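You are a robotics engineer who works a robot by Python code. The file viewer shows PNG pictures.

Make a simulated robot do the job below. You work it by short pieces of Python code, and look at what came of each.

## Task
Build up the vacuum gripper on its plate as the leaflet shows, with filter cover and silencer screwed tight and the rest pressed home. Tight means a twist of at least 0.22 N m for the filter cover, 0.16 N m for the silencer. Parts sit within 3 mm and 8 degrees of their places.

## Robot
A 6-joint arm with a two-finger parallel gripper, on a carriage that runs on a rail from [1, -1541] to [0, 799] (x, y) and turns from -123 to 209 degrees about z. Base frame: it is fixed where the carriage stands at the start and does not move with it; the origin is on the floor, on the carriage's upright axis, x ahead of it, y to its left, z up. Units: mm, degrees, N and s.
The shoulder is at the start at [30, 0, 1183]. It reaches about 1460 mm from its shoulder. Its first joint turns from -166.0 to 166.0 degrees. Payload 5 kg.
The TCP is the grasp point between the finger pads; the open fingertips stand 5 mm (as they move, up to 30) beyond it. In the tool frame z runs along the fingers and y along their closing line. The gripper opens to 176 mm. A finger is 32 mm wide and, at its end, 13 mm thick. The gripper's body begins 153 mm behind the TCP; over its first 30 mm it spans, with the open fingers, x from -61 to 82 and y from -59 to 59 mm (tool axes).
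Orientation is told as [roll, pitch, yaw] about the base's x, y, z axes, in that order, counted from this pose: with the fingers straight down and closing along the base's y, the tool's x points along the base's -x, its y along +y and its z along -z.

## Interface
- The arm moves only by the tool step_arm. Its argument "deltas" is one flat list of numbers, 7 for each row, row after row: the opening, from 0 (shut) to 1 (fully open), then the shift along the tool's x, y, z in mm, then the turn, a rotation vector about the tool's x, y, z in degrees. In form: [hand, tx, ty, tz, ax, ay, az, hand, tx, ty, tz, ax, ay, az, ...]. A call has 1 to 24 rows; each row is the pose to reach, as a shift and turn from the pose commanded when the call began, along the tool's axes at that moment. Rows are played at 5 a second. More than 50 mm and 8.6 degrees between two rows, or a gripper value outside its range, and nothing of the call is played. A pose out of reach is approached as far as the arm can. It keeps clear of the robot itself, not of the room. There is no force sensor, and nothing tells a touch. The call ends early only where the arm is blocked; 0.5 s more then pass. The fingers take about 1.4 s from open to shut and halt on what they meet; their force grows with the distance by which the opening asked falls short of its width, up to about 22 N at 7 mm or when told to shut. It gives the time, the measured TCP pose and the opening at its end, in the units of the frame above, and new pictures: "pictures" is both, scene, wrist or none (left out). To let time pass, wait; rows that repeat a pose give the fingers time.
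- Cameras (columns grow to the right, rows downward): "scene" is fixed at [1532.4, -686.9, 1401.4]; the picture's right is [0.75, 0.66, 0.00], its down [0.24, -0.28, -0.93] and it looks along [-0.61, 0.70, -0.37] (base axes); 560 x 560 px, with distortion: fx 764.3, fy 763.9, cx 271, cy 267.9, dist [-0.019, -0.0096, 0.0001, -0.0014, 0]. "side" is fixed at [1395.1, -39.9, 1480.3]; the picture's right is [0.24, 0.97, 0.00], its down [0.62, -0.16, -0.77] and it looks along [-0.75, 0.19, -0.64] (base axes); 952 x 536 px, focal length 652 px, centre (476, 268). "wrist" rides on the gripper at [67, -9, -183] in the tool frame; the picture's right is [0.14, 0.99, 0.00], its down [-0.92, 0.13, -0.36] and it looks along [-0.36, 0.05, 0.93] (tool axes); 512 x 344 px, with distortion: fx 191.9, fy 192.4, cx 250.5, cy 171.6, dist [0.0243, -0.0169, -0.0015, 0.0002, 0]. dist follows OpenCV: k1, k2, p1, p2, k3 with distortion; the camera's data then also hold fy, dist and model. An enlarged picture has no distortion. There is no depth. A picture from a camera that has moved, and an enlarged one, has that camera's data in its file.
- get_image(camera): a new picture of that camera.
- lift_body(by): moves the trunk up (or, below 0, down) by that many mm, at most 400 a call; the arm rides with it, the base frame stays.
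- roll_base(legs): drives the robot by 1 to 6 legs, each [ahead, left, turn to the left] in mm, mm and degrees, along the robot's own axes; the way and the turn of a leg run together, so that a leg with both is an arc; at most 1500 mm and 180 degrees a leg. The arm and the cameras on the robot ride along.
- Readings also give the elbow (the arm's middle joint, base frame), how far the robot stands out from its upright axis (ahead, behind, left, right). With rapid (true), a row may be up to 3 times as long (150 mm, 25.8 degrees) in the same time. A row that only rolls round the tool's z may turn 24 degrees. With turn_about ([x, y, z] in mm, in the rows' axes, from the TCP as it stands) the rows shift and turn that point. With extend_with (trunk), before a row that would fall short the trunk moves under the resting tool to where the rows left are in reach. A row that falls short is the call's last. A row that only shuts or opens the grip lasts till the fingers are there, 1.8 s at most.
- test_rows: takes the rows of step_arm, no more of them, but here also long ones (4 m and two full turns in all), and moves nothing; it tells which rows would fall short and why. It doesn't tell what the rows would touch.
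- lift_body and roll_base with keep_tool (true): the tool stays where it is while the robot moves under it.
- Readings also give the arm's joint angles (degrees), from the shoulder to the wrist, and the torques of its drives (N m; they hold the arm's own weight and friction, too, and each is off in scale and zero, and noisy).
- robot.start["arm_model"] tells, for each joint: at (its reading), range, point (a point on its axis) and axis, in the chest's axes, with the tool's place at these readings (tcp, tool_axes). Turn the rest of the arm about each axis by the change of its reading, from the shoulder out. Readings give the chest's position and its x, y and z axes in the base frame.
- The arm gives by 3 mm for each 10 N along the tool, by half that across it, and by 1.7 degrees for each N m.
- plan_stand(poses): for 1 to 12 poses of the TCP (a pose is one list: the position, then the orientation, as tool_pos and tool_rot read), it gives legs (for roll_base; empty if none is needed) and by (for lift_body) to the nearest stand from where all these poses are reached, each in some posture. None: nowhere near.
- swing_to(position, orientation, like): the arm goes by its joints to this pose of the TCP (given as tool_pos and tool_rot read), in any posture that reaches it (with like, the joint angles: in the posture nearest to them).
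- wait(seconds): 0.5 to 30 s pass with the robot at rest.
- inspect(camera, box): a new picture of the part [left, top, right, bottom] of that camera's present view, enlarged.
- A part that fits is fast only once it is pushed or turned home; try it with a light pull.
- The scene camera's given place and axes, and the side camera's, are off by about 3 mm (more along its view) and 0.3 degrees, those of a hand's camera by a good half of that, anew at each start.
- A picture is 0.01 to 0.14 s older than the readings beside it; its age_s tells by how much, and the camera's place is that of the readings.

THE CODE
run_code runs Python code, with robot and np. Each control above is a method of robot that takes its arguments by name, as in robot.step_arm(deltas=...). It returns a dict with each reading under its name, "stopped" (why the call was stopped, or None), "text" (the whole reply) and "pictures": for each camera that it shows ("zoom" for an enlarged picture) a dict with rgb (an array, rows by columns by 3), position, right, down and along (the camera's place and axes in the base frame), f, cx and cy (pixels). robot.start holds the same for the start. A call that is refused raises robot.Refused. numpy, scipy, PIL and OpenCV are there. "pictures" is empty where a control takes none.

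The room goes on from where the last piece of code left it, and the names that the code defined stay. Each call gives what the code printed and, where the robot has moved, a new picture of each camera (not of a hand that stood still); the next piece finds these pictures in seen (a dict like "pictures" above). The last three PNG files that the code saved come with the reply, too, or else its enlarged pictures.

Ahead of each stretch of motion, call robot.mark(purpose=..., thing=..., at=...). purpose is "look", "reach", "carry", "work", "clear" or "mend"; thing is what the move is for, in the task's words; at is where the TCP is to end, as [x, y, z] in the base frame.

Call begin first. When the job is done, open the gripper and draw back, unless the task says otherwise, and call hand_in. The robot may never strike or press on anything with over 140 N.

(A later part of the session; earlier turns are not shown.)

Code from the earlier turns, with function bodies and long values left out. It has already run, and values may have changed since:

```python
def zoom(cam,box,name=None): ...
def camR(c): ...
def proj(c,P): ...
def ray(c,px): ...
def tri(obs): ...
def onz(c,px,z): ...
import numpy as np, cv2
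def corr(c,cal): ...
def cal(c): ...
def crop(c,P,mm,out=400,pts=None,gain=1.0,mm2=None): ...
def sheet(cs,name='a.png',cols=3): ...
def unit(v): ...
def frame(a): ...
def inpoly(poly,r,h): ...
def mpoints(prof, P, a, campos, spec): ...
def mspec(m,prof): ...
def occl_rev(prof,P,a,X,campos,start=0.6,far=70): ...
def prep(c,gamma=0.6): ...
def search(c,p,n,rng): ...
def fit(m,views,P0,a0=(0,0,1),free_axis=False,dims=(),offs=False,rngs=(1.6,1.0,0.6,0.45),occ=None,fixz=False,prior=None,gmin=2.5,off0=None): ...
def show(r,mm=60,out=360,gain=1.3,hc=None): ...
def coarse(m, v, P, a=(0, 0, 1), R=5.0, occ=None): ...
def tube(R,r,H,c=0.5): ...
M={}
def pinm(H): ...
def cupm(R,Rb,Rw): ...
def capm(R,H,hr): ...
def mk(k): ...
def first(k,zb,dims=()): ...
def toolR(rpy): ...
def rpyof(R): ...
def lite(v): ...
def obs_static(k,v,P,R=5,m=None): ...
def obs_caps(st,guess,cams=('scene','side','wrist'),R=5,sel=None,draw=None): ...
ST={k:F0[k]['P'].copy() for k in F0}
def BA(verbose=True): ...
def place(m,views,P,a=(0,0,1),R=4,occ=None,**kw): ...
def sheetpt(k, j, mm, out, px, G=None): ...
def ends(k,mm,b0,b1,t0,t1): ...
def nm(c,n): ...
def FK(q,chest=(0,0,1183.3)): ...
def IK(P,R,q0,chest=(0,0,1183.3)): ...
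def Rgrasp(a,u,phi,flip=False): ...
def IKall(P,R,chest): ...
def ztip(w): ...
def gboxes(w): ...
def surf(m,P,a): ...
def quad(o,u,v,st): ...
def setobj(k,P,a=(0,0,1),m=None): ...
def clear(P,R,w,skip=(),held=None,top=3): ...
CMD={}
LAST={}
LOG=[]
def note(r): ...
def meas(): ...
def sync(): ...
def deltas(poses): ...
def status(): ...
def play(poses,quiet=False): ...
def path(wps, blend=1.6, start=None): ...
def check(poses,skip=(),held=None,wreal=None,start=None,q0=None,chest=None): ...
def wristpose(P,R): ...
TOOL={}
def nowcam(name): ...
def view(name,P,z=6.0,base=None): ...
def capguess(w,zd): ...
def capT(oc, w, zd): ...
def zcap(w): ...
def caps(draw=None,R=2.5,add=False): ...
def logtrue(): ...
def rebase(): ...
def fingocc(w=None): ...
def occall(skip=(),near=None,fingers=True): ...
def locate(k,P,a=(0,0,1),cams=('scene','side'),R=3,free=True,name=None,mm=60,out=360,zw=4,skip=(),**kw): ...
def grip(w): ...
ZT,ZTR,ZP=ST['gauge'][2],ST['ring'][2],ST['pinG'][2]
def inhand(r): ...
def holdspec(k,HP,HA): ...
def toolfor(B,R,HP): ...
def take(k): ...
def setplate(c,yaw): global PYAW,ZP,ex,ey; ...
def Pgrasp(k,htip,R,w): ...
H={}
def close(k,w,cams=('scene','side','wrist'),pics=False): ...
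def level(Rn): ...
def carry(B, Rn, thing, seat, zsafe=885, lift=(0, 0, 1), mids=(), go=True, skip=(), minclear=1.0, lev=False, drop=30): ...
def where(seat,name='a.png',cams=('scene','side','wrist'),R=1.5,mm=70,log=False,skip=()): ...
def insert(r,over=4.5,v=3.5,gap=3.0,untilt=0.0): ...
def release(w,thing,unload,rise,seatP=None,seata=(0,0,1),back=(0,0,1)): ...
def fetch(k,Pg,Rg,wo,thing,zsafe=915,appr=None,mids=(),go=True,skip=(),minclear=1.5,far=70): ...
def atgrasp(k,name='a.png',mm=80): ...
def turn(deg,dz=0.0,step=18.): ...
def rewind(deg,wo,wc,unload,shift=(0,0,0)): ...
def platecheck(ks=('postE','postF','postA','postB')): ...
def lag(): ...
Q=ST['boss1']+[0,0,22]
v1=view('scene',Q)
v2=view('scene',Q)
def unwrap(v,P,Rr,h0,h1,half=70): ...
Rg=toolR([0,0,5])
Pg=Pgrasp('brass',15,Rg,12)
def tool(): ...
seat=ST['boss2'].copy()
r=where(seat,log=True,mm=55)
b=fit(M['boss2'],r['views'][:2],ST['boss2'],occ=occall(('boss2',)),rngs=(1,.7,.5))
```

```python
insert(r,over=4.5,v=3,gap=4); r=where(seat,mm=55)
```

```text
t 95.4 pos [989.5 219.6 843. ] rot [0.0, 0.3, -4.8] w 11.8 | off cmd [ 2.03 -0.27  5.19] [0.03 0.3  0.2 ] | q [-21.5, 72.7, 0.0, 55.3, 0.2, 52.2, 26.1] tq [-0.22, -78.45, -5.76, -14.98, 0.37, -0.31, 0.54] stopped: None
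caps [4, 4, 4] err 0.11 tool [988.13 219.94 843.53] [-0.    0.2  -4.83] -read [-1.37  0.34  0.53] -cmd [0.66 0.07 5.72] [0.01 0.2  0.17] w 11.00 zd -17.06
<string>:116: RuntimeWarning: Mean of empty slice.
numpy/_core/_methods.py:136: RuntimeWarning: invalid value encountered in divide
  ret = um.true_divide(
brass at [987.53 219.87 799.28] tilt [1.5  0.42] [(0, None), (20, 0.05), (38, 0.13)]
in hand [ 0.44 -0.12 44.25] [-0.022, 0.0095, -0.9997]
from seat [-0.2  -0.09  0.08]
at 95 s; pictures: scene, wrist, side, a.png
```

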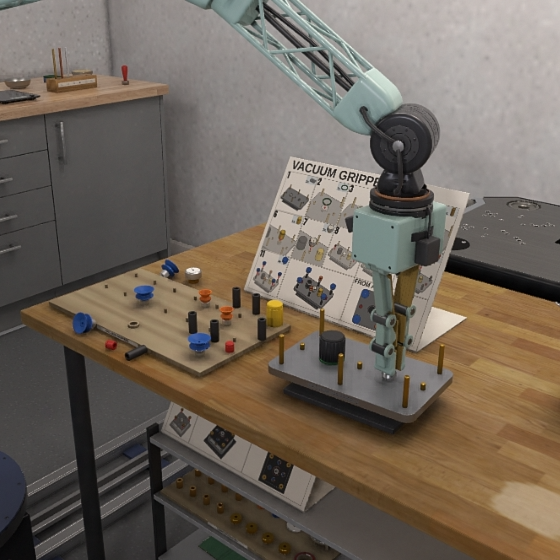

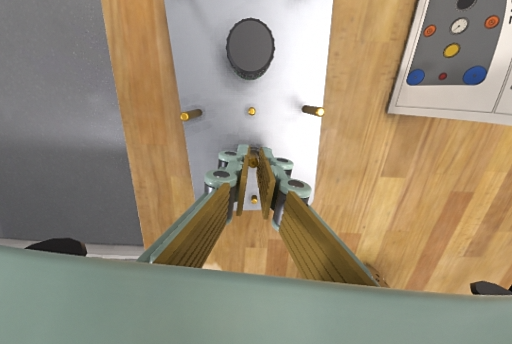

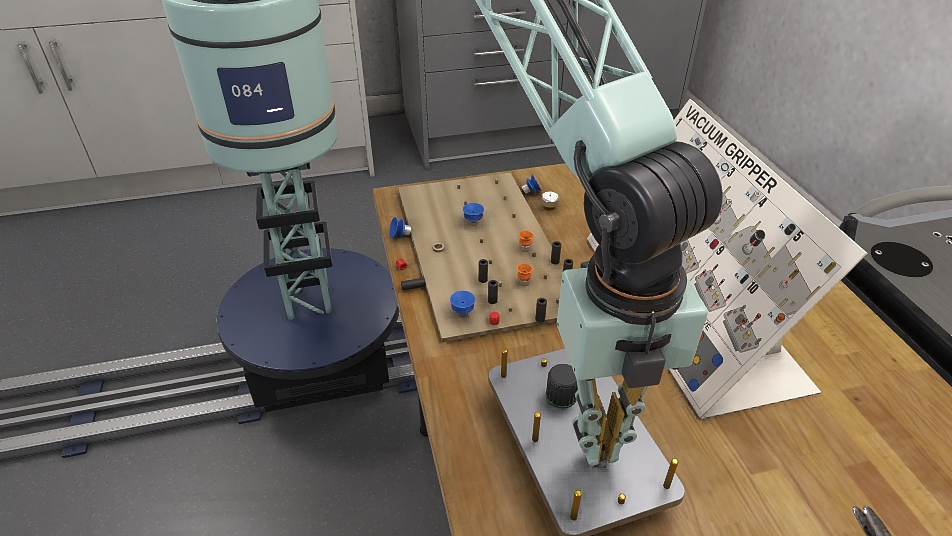

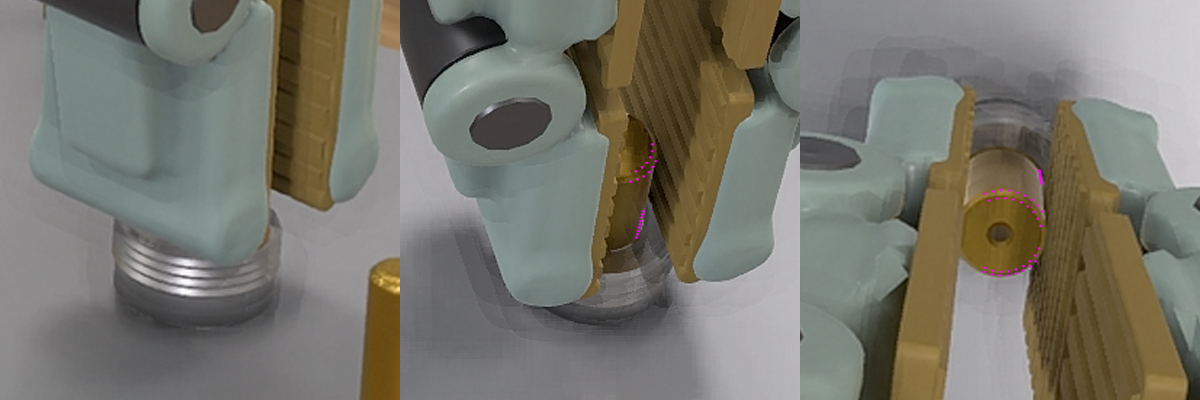

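```python
import warnings; warnings.filterwarnings('ignore')
release(24,'brass nozzle',4.5,30,seatP=seat)
r=locate('brass',seat,R=0,name='b.png',out=300,mm=50); print(r['P']-seat)
Rg=toolR([0,0,92]); Pg=Pgrasp('yellow',17,Rg,31)
fetch('yellow',Pg,Rg,42,'silencer',zsafe=905); atgrasp('yellow',mm=70)
```

```text
t 97.1 pos [988.2 219.3 870.7] rot [0.2, 0.1, -5.0] w 23.5 | off cmd [ 0.73 -0.57 -1.61] [ 0.21  0.08 -0.  ] | q [-21.5, 70.6, 0.0, 56.6, 0.3, 52.8, 26.4] tq [-1.4, -87.31, -5.75, -19.82, 0.33, 0.36, 0.72] stopped: None
brass at [987.66 220.11 799.14] tilt [ 0.75 -0.32] [(74, 0.06), (72, 0.06)]
[-0.07  0.16 -0.05]
20 rows; q min [-36.  54.  57.  -0.  21. -57.] max [-22.  70. 100.   0.  53.  26.] step [2. 2. 5. 0. 3. 7.]  
  clear [(8.2, 'sp4', 'finger', 18), (14.7, 'peg11', 'finger', 19), (17.2, 'tray', 'finger', 19), (21.5, 'brass', 'finger', 0), (26.1, 'postB', 'finger', 10)]
t 101.5 pos [677.9 306.9 808.6] rot [0.0, 0.1, 92.2] w 41.7 | off cmd [-0.36  0.17  0.66] [-0.1 -0.   0.2] | q [-35.7, 60.2, 0.0, 98.5, -0.2, 21.4, -56.2] tq [-0.37, -73.62, -5.88, -11.04, 0.48, 0.45, 0.8] stopped: None
caps [4, 4, 4] err 0.05 tool [678.41 306.32 809.11] [ 0.02  0.13 92.11] -read [ 0.51 -0.58  0.51] -cmd [ 0.15 -0.41  1.17] [-0.13  0.01  0.11] w 42.00 zd -15.12
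part in tool [-0.53  0.12 48.13] [0.002, 0.0, -1.0]
at 102 s; pictures: scene, wrist, side, b.png, a.png
```

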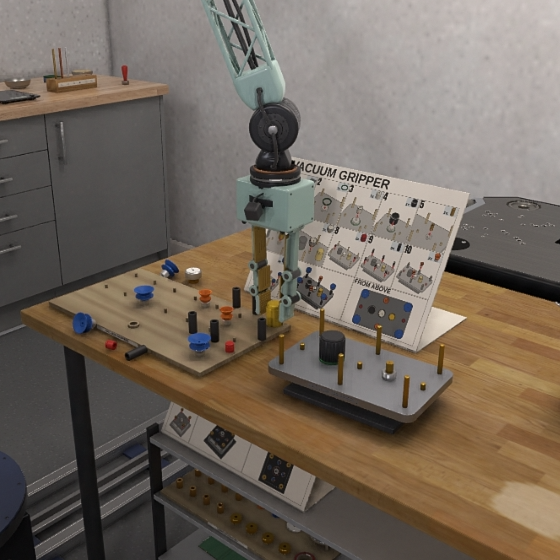

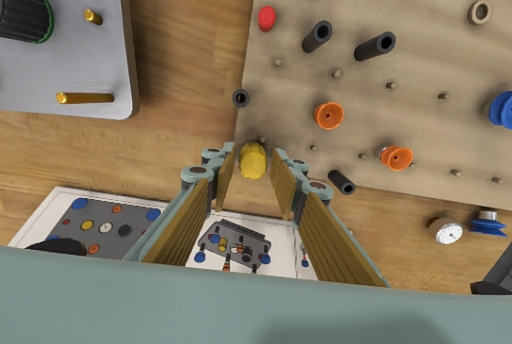

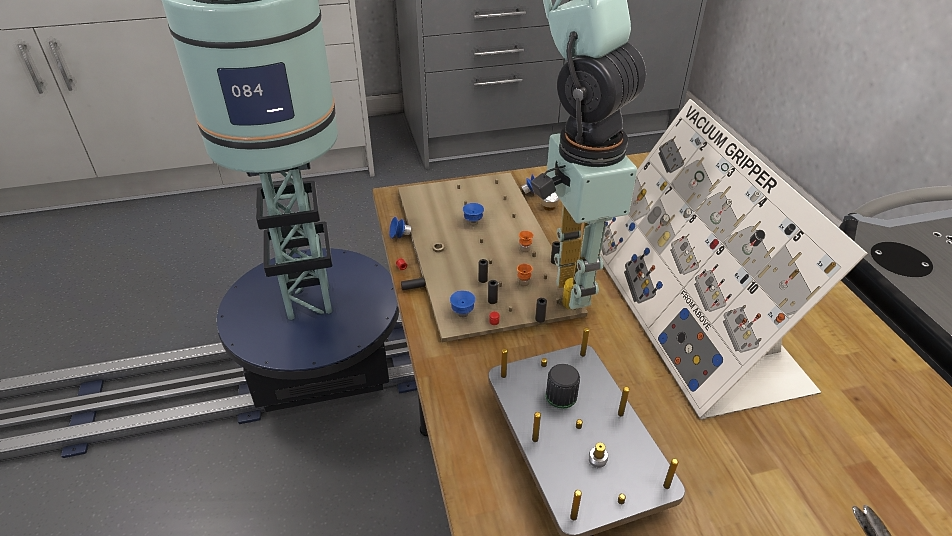

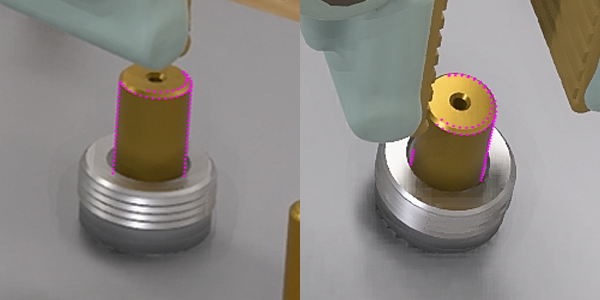

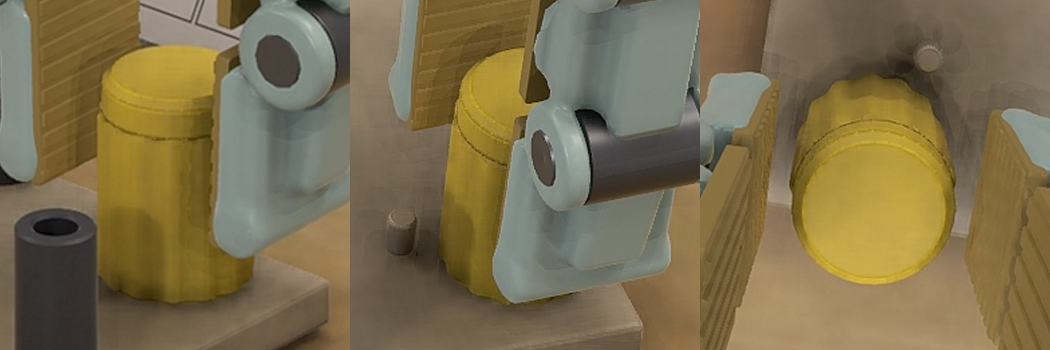

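```python
r=close('yellow',18)
H['a']=np.array([0,0,-1.])
seat=ST['boss2'].copy()
ps=carry(seat+[0,0,15],toolR([0,0,186]),'silencer',seat,drop=48,skip=('brass',),go=False)
print([(p[0]+p[1]@H['p']-seat).round(1).tolist() for p in ps[-7:]])
carry(seat+[0,0,15],toolR([0,0,186]),'silencer',seat,drop=48,skip=('brass',))
r=where(seat,log=True,skip=('brass','boss2'))
```

```text
t 102.3 pos [678.4 306.2 808.2] rot [0.0, 0.1, 92.2] w 31.5 | off cmd [ 0.14 -0.53  0.26] [-0.1 -0.   0.2] | q [-35.7, 60.2, 0.0, 98.5, -0.2, 21.3, -56.2] tq [-0.24, -72.89, -5.77, -10.72, 0.29, 0.42, 0.86] stopped: None
caps [4, 4, 4] err 0.06 tool [678.29 306.24 808.48] [-0.01  0.13 92.13] -read [-0.11  0.04  0.28] -cmd [ 0.02 -0.49  0.54] [-0.13 -0.01  0.13] w 30.88 zd -15.44
yellow at [678.03 305.81 761.89] tilt [0.11 0.58] [(158, 0.16), (128, 0.13), (237, 0.16)]
in hand [ 0.31  0.27 46.59] [-0.0078, -0.0024, -1.0]
21 rows; q min [ -36.   53.   56.   -0.   22. -164.] max [-22.  71.  99.   0.  54. -56.] step [1. 3. 5. 0. 3. 9.]  
  clear [(4.4, 'boss2', 'held', 20), (6.1, 'peg11', 'held', 0), (9.9, 'tray', 'held', 0), (13.6, 'sp4', 'finger', 0), (15.0, 'plate', 'held', 20)]
[[-39.8, 11.1, 86.7], [-16.2, 4.5, 74.1], [-1.8, 0.5, 58.5], [0.0, -0.0, 44.7], [0.0, -0.0, 31.2], [0.0, -0.0, 19.4], [0.0, -0.0, 15.0]]
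21 rows; q min [ -36.   53.   56.   -0.   22. -164.] max [-22.  71.  99.   0.  54. -56.] step [1. 3. 5. 0. 3. 9.]  
  clear [(4.4, 'boss2', 'held', 20), (6.1, 'peg11', 'held', 0), (9.9, 'tray', 'held', 0), (13.6, 'sp4', 'finger', 0), (15.0, 'plate', 'held', 20)]
t 107.2 pos [988.  220.4 861.1] rot [-0.1, -0.1, -173.9] w 31.5 | off cmd [0.61 0.2  0.32] [0.09 0.11 0.1 ] | q [-21.6, 71.4, 0.0, 56.1, 0.2, 52.6, -164.5] tq [-0.43, -86.97, -7.77, -20.91, 0.26, 0.46, 0.73] stopped: None
caps [4, 4, 4] err 0.08 tool [987.55 220.26 861.03] [  -0.04   -0.12 -173.97] -read [-0.45 -0.14 -0.07] -cmd [0.16 0.06 0.25] [0.03 0.12 0.03] w 30.82 zd -15.54
yellow at [987.85 220.01 814.72] tilt [-0.08  0.68] [(136, 0.07), (169, 0.11), (239, 0.16)]
in hand [ 0.37  0.31 46.31] [-0.0022, -0.0127, -0.9999]
from seat [ 0.12  0.05 15.52]
at 107 s; pictures: scene, wrist, side, a.png
```

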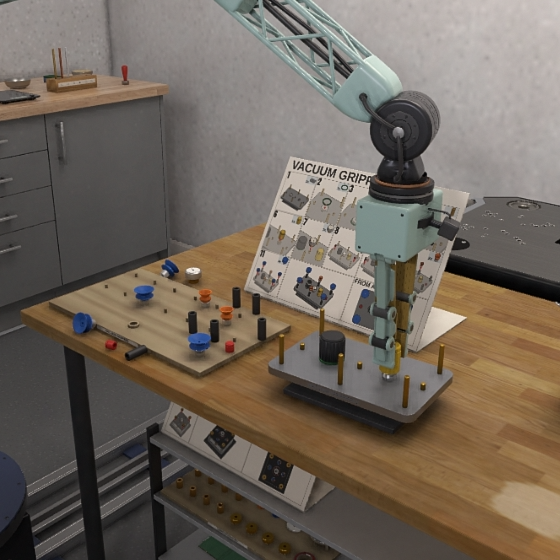

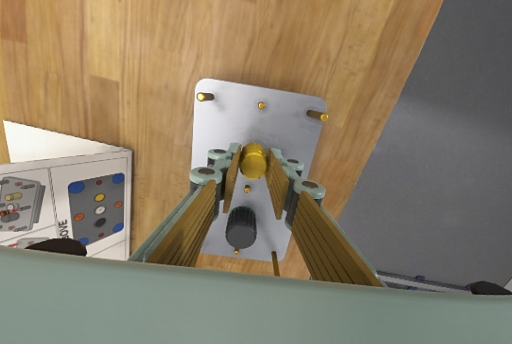

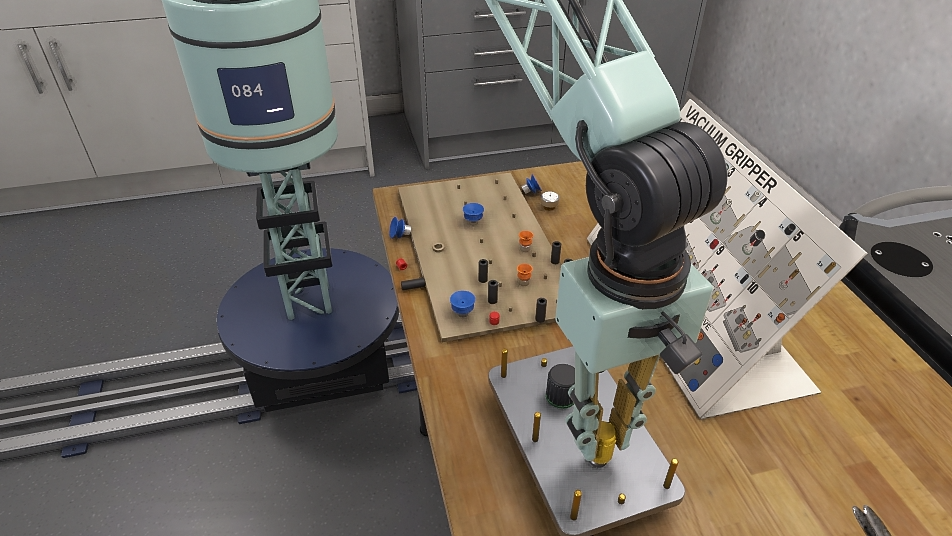

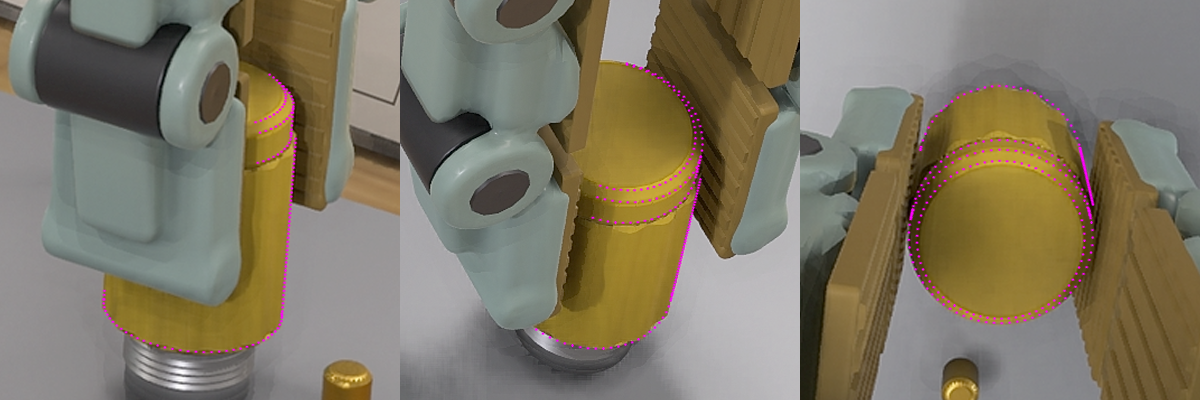

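```python
P0=CMD['P']; dxy=np.array([0,-0.1,0])
play(path([(P0+dxy+[0,0,-11],None,None,2.5)],blend=1.0)); r=where(seat,skip=('brass','boss2'))
```

```text
t 108.4 pos [985.6 221.1 851.2] rot [-0.1, 0.0, -173.9] w 31.5 | off cmd [-1.79  1.    1.42] [0.1  0.01 0.1 ] | q [-21.6, 71.9, 0.0, 56.1, 0.1, 51.9, -164.5] tq [-1.58, -86.25, -6.63, -18.46, 0.35, 0.25, 0.81] stopped: None
caps [4, 4, 4] err 0.09 tool [987.35 219.86 851.22] [  -0.09   -0.   -174.  ] -read [ 1.75 -1.24  0.02] -cmd [-0.04 -0.24  1.44] [ 0.08  0.01 -0.  ] w 31.00 zd -15.52
yellow at [987.88 219.61 804.47] tilt [-0.14  0.77] [(142, 0.07), (170, 0.11), (259, 0.16)]
in hand [ 0.5   0.37 46.76] [-0.0011, -0.0152, -0.9999]
from seat [ 0.15 -0.34  5.27]
at 108 s; pictures: scene, wrist, side, a.png
```

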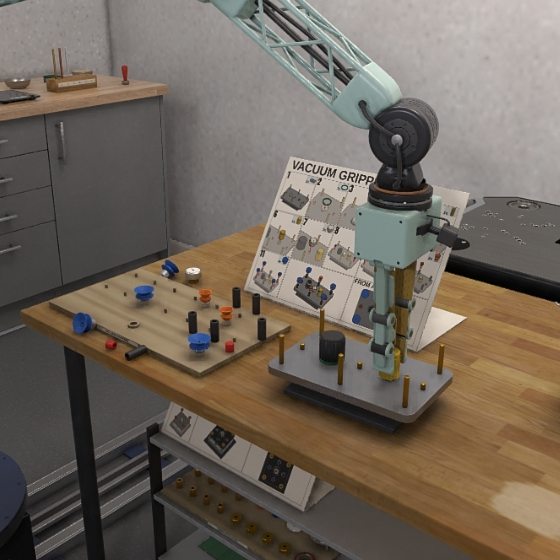

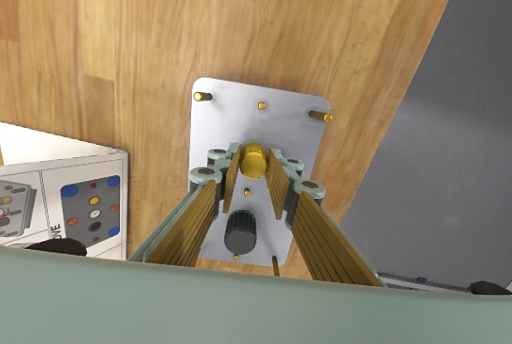

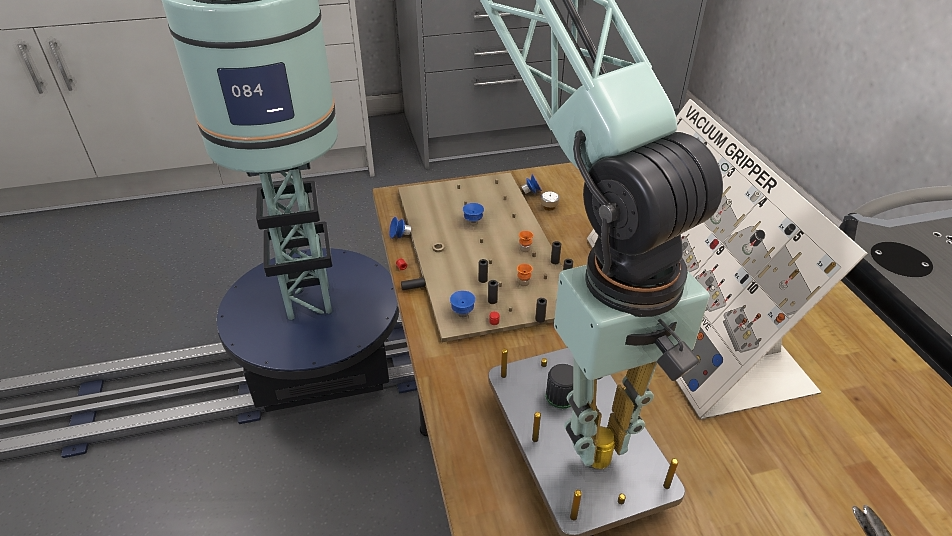

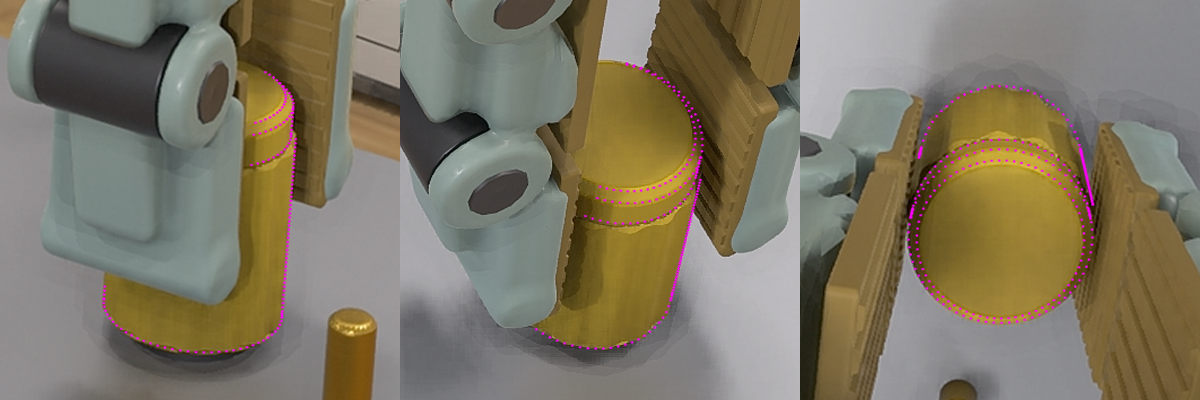

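```python
robot.mark(purpose='work',thing='silencer',at=np.round(TOOL['P']-[0,0,4.5],1).tolist())
def yz():
    r=locate('yellow',seat+[0,0,YZ[0]],R=1,skip=('brass','boss2'),free=False); YZ[0]=r['P'][2]-ZP; print('height',YZ[0],'lag',lag(),'tq',LAST['joint torques'][6]); return r
YZ=[5.3]
turn(333,dz=1.8); caps(); r=yz(); cs=r['pics']
assert lag()>-0.35
rewind(333,42,18,1.6); caps(); r=yz()
turn(333,dz=3.0); caps(); r=yz(); cs+=r['pics']
sheet(cs,'a.png',4)
```

```text
t 112.8 pos [987.2 220.8 851.2] rot [0.1, 0.1, -147.1] w 31.5 | off cmd [-0.19  0.7   3.22] [-0.03 -0.14 -0.1 ] | q [-21.6, 72.0, 0.0, 56.2, -0.2, 51.7, 168.9] tq [-2.04, -86.46, -6.55, -16.35, 1.12, 0.1, 0.66] stopped: None
caps [0, 1, 4] err 0.03 tool [987.94 219.8  850.28] [   0.09    0.1  -147.1 ] -read [ 0.74 -1.   -0.92] -cmd [ 0.55 -0.3   2.3 ] [-0.02 -0.13 -0.1 ] w 30.87 zd -15.50
yellow at [987.56 220.05 802.68] tilt [-0.  0.] [(40, 0.12), (108, 0.07)]
height 3.4885507391488773 lag 0.1000872156930405 tq 0.66
t 118.3 pos [986.9 220.8 851.3] rot [0.0, -0.2, -173.8] w 31.2 | off cmd [-0.49  0.7   1.72] [-0.02  0.2   0.2 ] | q [-21.6, 72.1, 0.0, 55.9, 0.1, 52.2, -164.7] tq [-1.84, -88.13, -6.13, -19.92, 0.38, 0.35, 0.96] stopped: None
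caps [4, 4, 4] err 0.08 tool [987.14 219.92 849.64] [   0.02   -0.22 -173.84] -read [ 0.24 -0.88 -1.66] -cmd [-0.25 -0.17  0.06] [-0.04  0.22  0.16] w 30.69 zd -15.56
yellow at [987.72 219.93 803.05] tilt [0. 0.] [(139, 0.08), (166, 0.08)]
height 3.854291516283979 lag -0.19999979692159725 tq 0.96
t 122.5 pos [986.8 219.8 847.8] rot [-0.1, 0.3, -147.2] w 31.2 | off cmd [-0.59 -0.3   1.22] [ 0.25 -0.2  -0.2 ] | q [-21.5, 72.0, 0.0, 56.3, 0.2, 51.4, 168.6] tq [-1.67, -84.07, -6.94, -21.2, 0.65, 1.06, 0.73] stopped: None
caps [0, 3, 4] err 0.06 tool [986.97 219.74 848.1 ] [  -0.17    0.11 -147.08] -read [ 0.17 -0.06  0.3 ] -cmd [-0.41 -0.35  1.51] [ 0.2  -0.   -0.08] w 30.73 zd -15.52
yellow at [987.5  220.03 801.3 ] tilt [-0.  0.] [(38, 0.17), (115, 0.07)]
height 2.106101005153846 lag 0.19973769291652813 tq 0.73
at 123 s; pictures: scene, wrist, side, a.png
```

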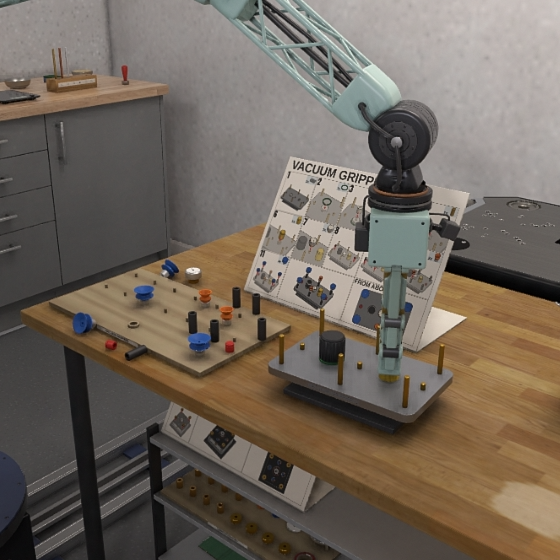

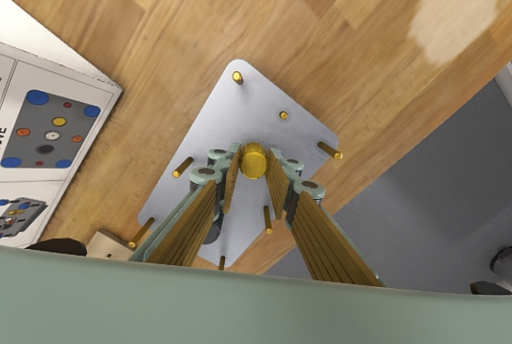

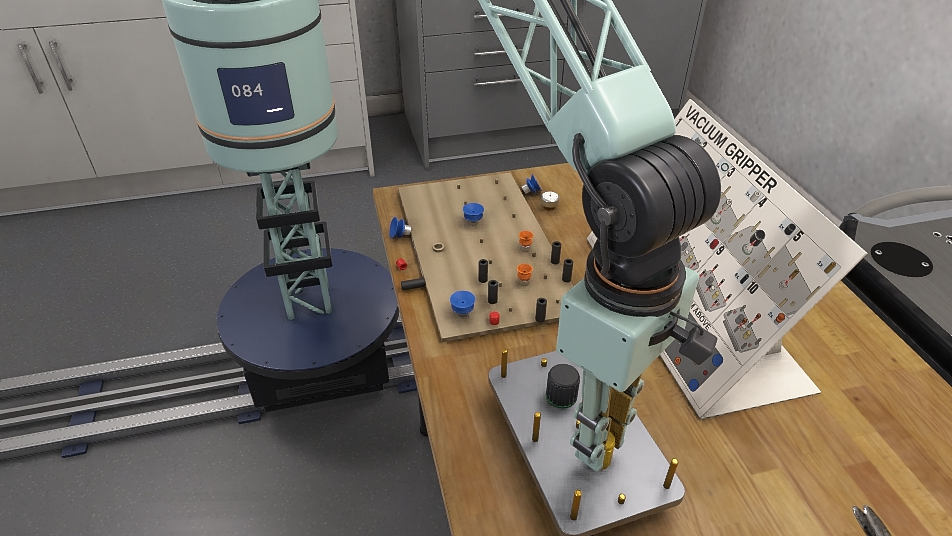

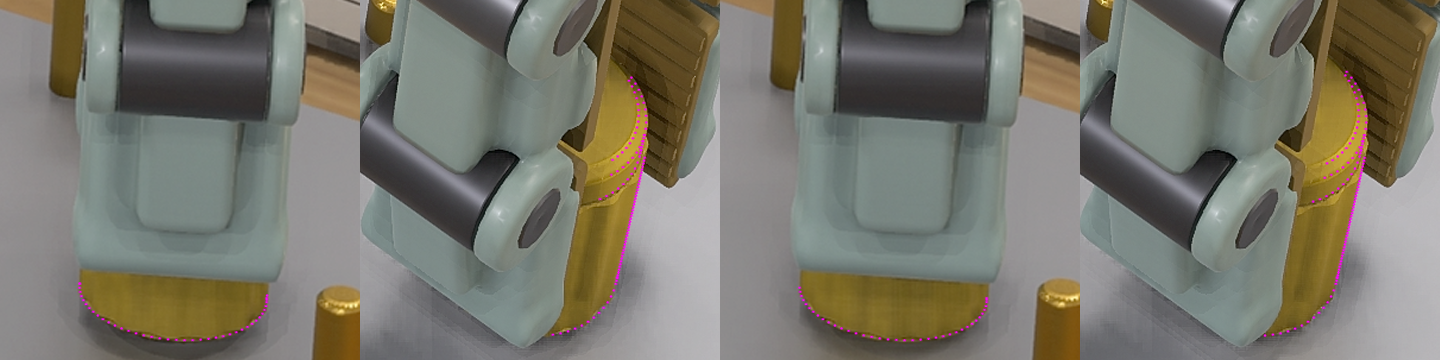

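```python
rewind(333,42,18,1.4); caps(); r=yz()
turn(333,dz=2.8); caps(); r=yz(); sheet(r['pics'],'a.png',4)
```

```text
t 127.9 pos [987.2 219.9 848.1] rot [-0.3, -0.1, -173.7] w 31.1 | off cmd [-0.19 -0.2   0.12] [0.29 0.13 0.3 ] | q [-21.5, 72.2, 0.0, 56.0, 0.3, 51.9, -164.9] tq [-1.82, -88.05, -6.46, -19.43, 0.3, 0.32, 0.77] stopped: None
caps [4, 4, 4] err 0.06 tool [987.58 219.84 848.11] [  -0.18   -0.07 -173.77] -read [ 0.38 -0.06  0.01] -cmd [ 0.19 -0.25  0.13] [0.17 0.09 0.23] w 30.51 zd -15.57
yellow at [987.75 219.9  801.72] tilt [0. 0.] [(133, 0.08), (167, 0.08)]
height 2.529075369467364 lag -0.2997374390682877 tq 0.77
t 132.1 pos [987.9 220.3 846.1] rot [-0.1, -0.1, -147.3] w 30.8 | off cmd [0.51 0.2  0.92] [ 0.03  0.14 -0.3 ] | q [-21.6, 72.4, 0.0, 55.6, 0.0, 52.2, 168.8] tq [-0.69, -85.34, -5.63, -18.17, 0.18, 0.38, 0.6] stopped: None
caps [0, 1, 4] err 0.02 tool [987.45 220.23 846.37] [  -0.1   -0.1 -147.3] -read [-0.45 -0.07  0.27] -cmd [0.06 0.14 1.19] [ 0.03  0.13 -0.3 ] w 30.36 zd -15.57
yellow at [987.61 219.97 800.15] tilt [0. 0.] [(37, 0.07), (109, 0.08)]
height 0.95391546515134 lag 0.30008711415384554 tq 0.6
at 132 s; pictures: scene, wrist, side, a.png
```

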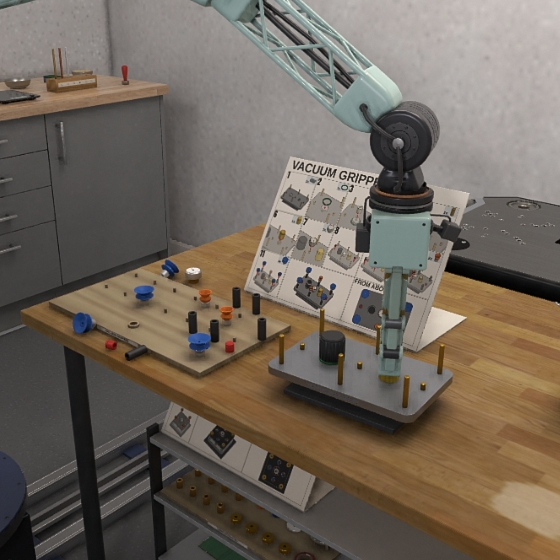

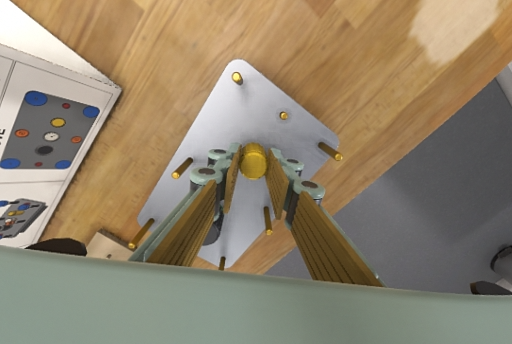

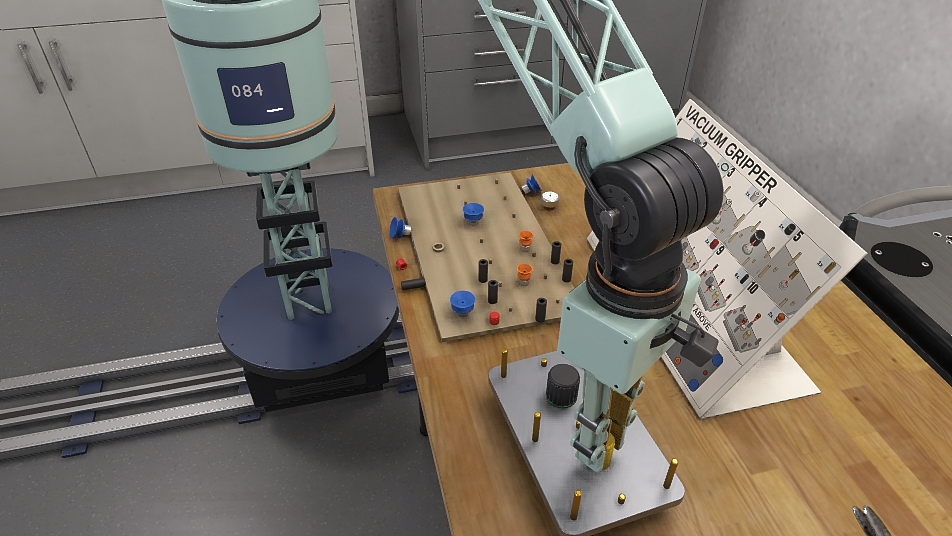

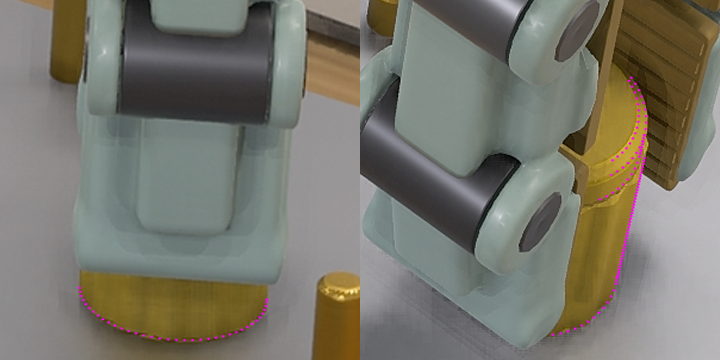

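```python
rewind(250,42,18,1.1); print(lag(),LAST['joint torques'][6])
turn(96,dz=1.2,step=16); print('lag',lag(),'tq',LAST['joint torques'][6])
for i in range(5):
    if lag()<-0.2 or LAST['joint torques'][6]>0.98: break
    turn(24,dz=0.1,step=8); print('lag',lag(),'tq',LAST['joint torques'][6])
Q=seat+[0,0,22]
v1=[view(n,Q) for n in ('scene','side')]; turn(9,step=4.5); print('lag',lag(),'tq',LAST['joint torques'][6]); v2=[view(n,Q) for n in ('scene','side')]
sheet([np.concatenate([cv2.addWeighted(unwrap(v,seat,15.3,-1,42),2.0,unwrap(v,seat,15.3,-1,42),0,-200) for v in vv],1) for vv in (v1,v2)],'a.png',1)
caps(); r=yz(); platecheck(('postA','postB'))
```

```text
t 137.0 pos [987.8 220.7 846.3] rot [-0.2, -0.1, 102.8] w 31.2 | off cmd [0.41 0.6  0.02] [ 0.14 -0.17 -0.2 ] | q [-21.6, 72.2, 0.0, 56.0, 0.0, 51.7, -81.2] tq [-1.09, -86.57, -6.1, -19.47, 0.36, 0.42, 0.8] stopped: None
0.20017427907742333 0.8
t 138.7 pos [987.7 220.2 846. ] rot [-0.1, -0.1, 7.3] w 31.7 | off cmd [0.31 0.1  0.92] [-0.09 -0.11  0.3 ] | q [-21.6, 72.2, 0.0, 56.2, 0.0, 51.5, 14.3] tq [-0.31, -85.4, -6.48, -19.47, 0.38, 0.55, 0.79] stopped: None
lag -0.29991258122858344 tq 0.79
t 139.4 pos [987.5 220.2 845.5] rot [0.1, 0.0, -1.6] w 31.7 | off cmd [0.11 0.1  0.42] [ 0.1 -0.   0.4] | q [-21.6, 72.2, 0.0, 56.3, 0.0, 51.4, 23.2] tq [-0.26, -85.94, -6.94, -20.16, 0.31, 0.4, 0.84] stopped: None
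lag -0.39999989846066 tq 0.84
caps [4, 4, 4] err 0.09 tool [986.85 220.   845.63] [ 0.08 -0.03 -1.59] -read [-0.65 -0.2   0.13] -cmd [-0.54 -0.09  0.54] [ 0.08 -0.04  0.41] w 30.90 zd -15.54
yellow at [987.77 219.94 800.03] tilt [-0.  0.] [(150, 0.07), (182, 0.1)]
height 0.8367452872292915 lag -0.39999989846066 tq 0.84
plate [('postA', [-0.04, 0.06, 0.14], 175, 184), ('postB', [0.55, -0.89, 1.9], 144, 0)]
at 139 s; pictures: scene, wrist, side, a.png
```

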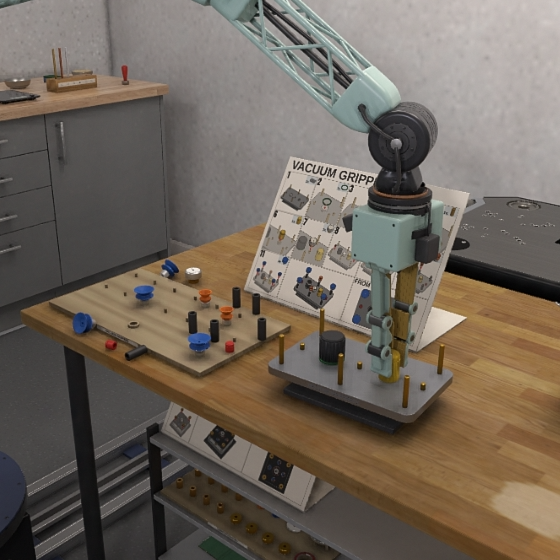

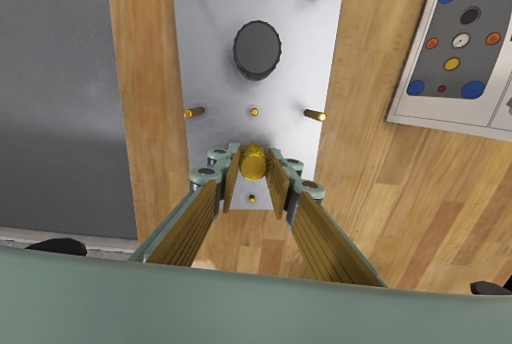

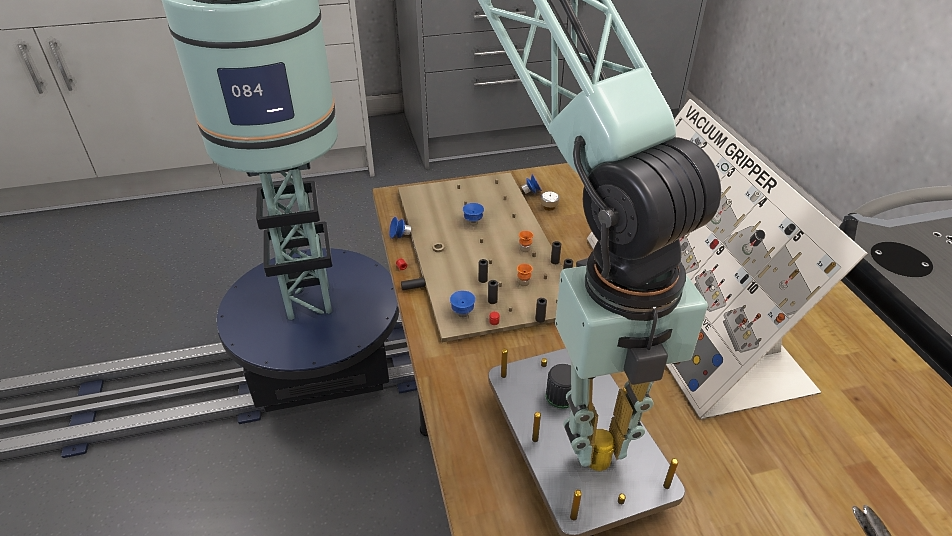

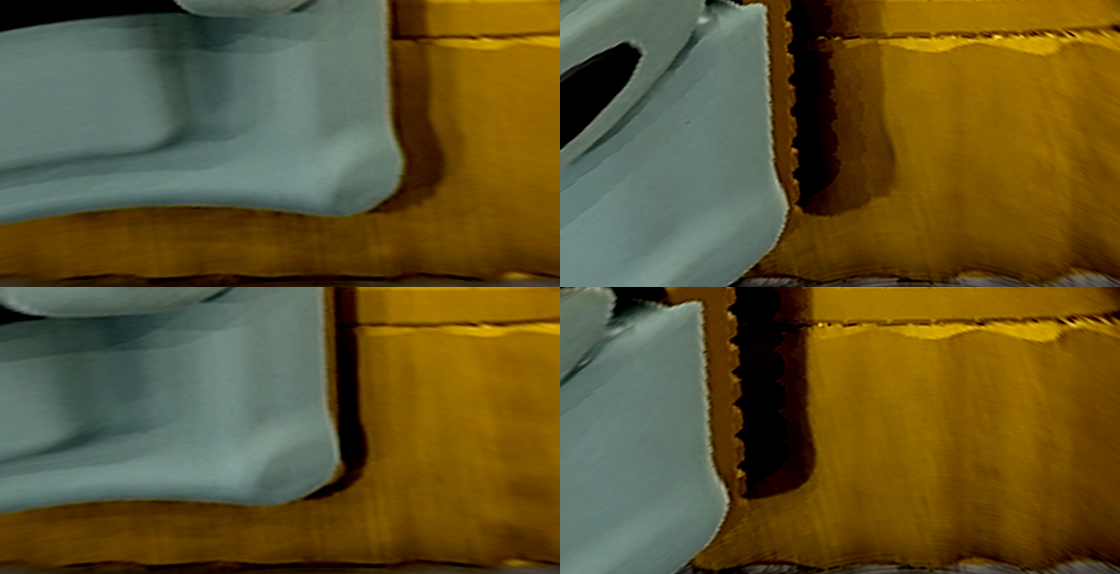

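```python
def wr():
    P,R=tool(); Q=P+R@[0,0,22]; c=crop(view('wrist',Q,6),Q,44,380,gain=1.0); return c
cs=[wr()]
for i in range(3):
    turn(20,dz=0.1,step=10); print('lag',lag(),'tq',LAST['joint torques'][6]); cs.append(wr())
    if LAST['joint torques'][6]>1.0: break
sheet(cs,'a.png',4)
```

```text
t 140.2 pos [986.9 221.3 844.6] rot [0.0, -0.1, -21.8] w 30.9 | off cmd [-0.49  1.2  -0.38] [-0.04 -0.09  0.2 ] | q [-21.7, 72.2, 0.0, 56.3, -0.1, 51.4, 43.4] tq [0.86, -87.59, -5.77, -19.58, 0.32, 0.54, 0.9] stopped: None
lag -0.19999994923037515 tq 0.9
t 141.0 pos [987.6 219.7 845.2] rot [0.1, 0.0, -41.8] w 30.3 | off cmd [ 0.21 -0.4   0.32] [ 0.07 -0.07  0.2 ] | q [-21.6, 72.3, 0.0, 56.1, 0.0, 51.5, 63.4] tq [-2.06, -88.15, -7.2, -19.83, 0.56, 0.47, 0.89] stopped: None
lag -0.19999994923037703 tq 0.89
t 141.8 pos [987.7 219.7 844.9] rot [-0.1, -0.1, -61.7] w 31.4 | off cmd [ 0.31 -0.4   0.12] [-0.14  0.04  0.3 ] | q [-21.6, 72.3, 0.0, 55.9, -0.1, 51.7, 83.4] tq [-0.24, -86.94, -7.43, -20.1, 0.56, 0.56, 0.92] stopped: None
lag -0.2999125812285697 tq 0.92
at 142 s; pictures: scene, wrist, side, a.png
```

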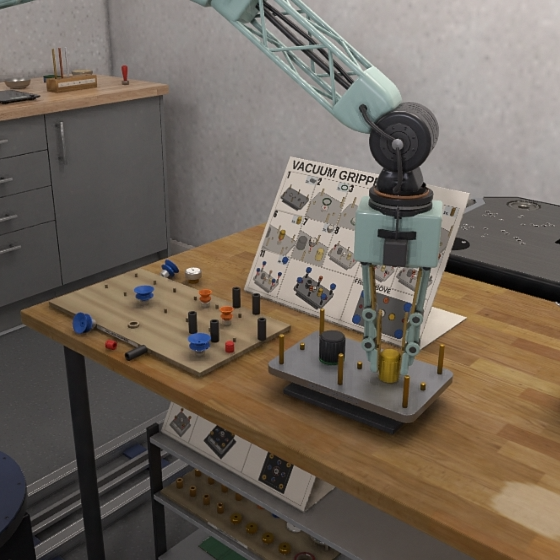

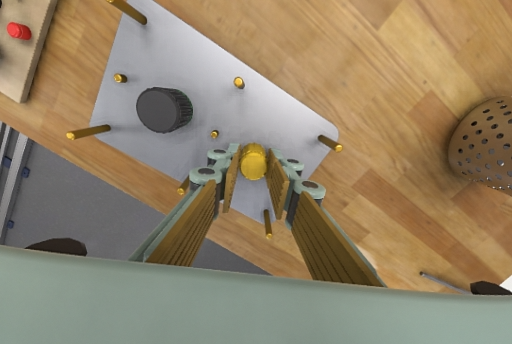

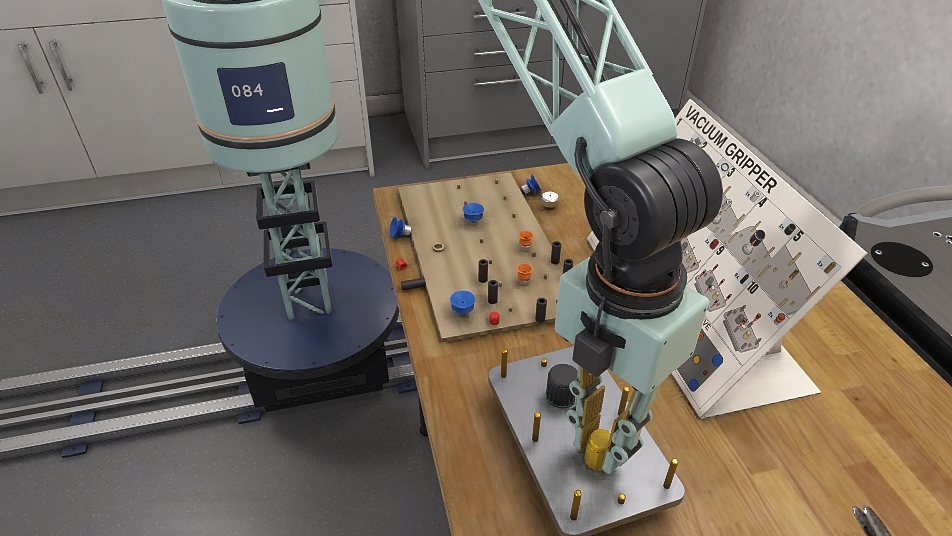

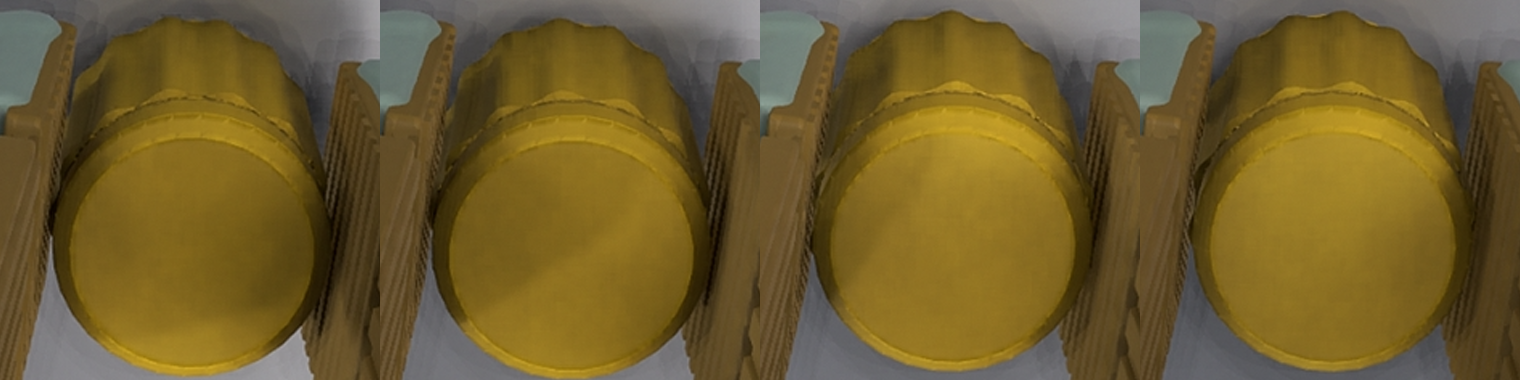

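```python
g=robot.get_image(camera='scene'); print([k for k in g if k!='pictures'])
Q=seat+[0,0,22]
v1=[view(n,Q) for n in ('scene','side')]; turn(10,step=3.4); print('lag',lag(),'tq',LAST['joint torques'][6]); v2=[view(n,Q) for n in ('scene','side')]
sheet([np.concatenate([cv2.addWeighted(unwrap(v,seat,15.3,-1,42),2.0,unwrap(v,seat,15.3,-1,42),0,-200) for v in vv],1) for vv in (v1,v2)],'a.png',1)
print([(l['clock'],l['joint torques'][6]) for l in LOG])
```

```text
['stopped', 'text', 'taken']
t 142.8 pos [986.8 220.5 845.1] rot [0.1, 0.0, -71.7] w 30.4 | off cmd [-0.59  0.4   0.32] [ 0.03 -0.1   0.3 ] | q [-21.6, 72.3, 0.0, 56.1, 0.0, 51.5, 93.4] tq [0.78, -84.32, -6.02, -19.09, 0.32, 1.6, 0.54] stopped: None
lag -0.2999999238455203 tq 0.54
[(0.0, 0.82), (3.7, 0.79), (5.9, 0.76), (10.1, 0.88), (11.4, 0.86), (12.3, 0.58), (16.9, 0.75), (18.6, 0.77), (19.2, 0.78), (20.0, 0.73), (20.4, 0.8), (21.2, 0.75), (22.6, 0.73), (27.1, 0.78), (27.9, 0.67), (32.4, 0.77), (34.3, 0.46), (36.1, 0.8), (40.3, 0.7), (41.0, 0.82), (45.6, 0.74), (47.6, 0.8), (50.0, 0.88), (52.3, 0.69), (57.0, 0.93), (57.8, 0.71), (62.0, 0.76), (66.8, 0.78), (67.6, 0.79), (69.5, 0.59), (71.3, 0.53), (73.0, 0.62), (77.9, 0.52), (78.7, 0.82), (80.5, 1.15), (81.4, 1.1), (83.1, 0.77), (87.5, 0.85), (88.3, 0.82), (93.6, 0.57), (95.4, 0.54), (97.1, 0.72), (101.5, 0.8), (102.3, 0.86), (107.2, 0.73), (108.4, 0.81), (112.8, 0.66), (117.5, 0.67), (118.3, 0.96), (122.5, 0.73), (127.3, 0.82), (127.9, 0.77), (132.1, 0.6), (136.2, 0.75), (137.0, 0.8), (138.7, 0.79), (139.4, 0.84), (140.2, 0.9), (141.0, 0.89), (141.8, 0.92), (142.8, 0.54)]
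at 143 s; pictures: scene, wrist, side, a.png
```

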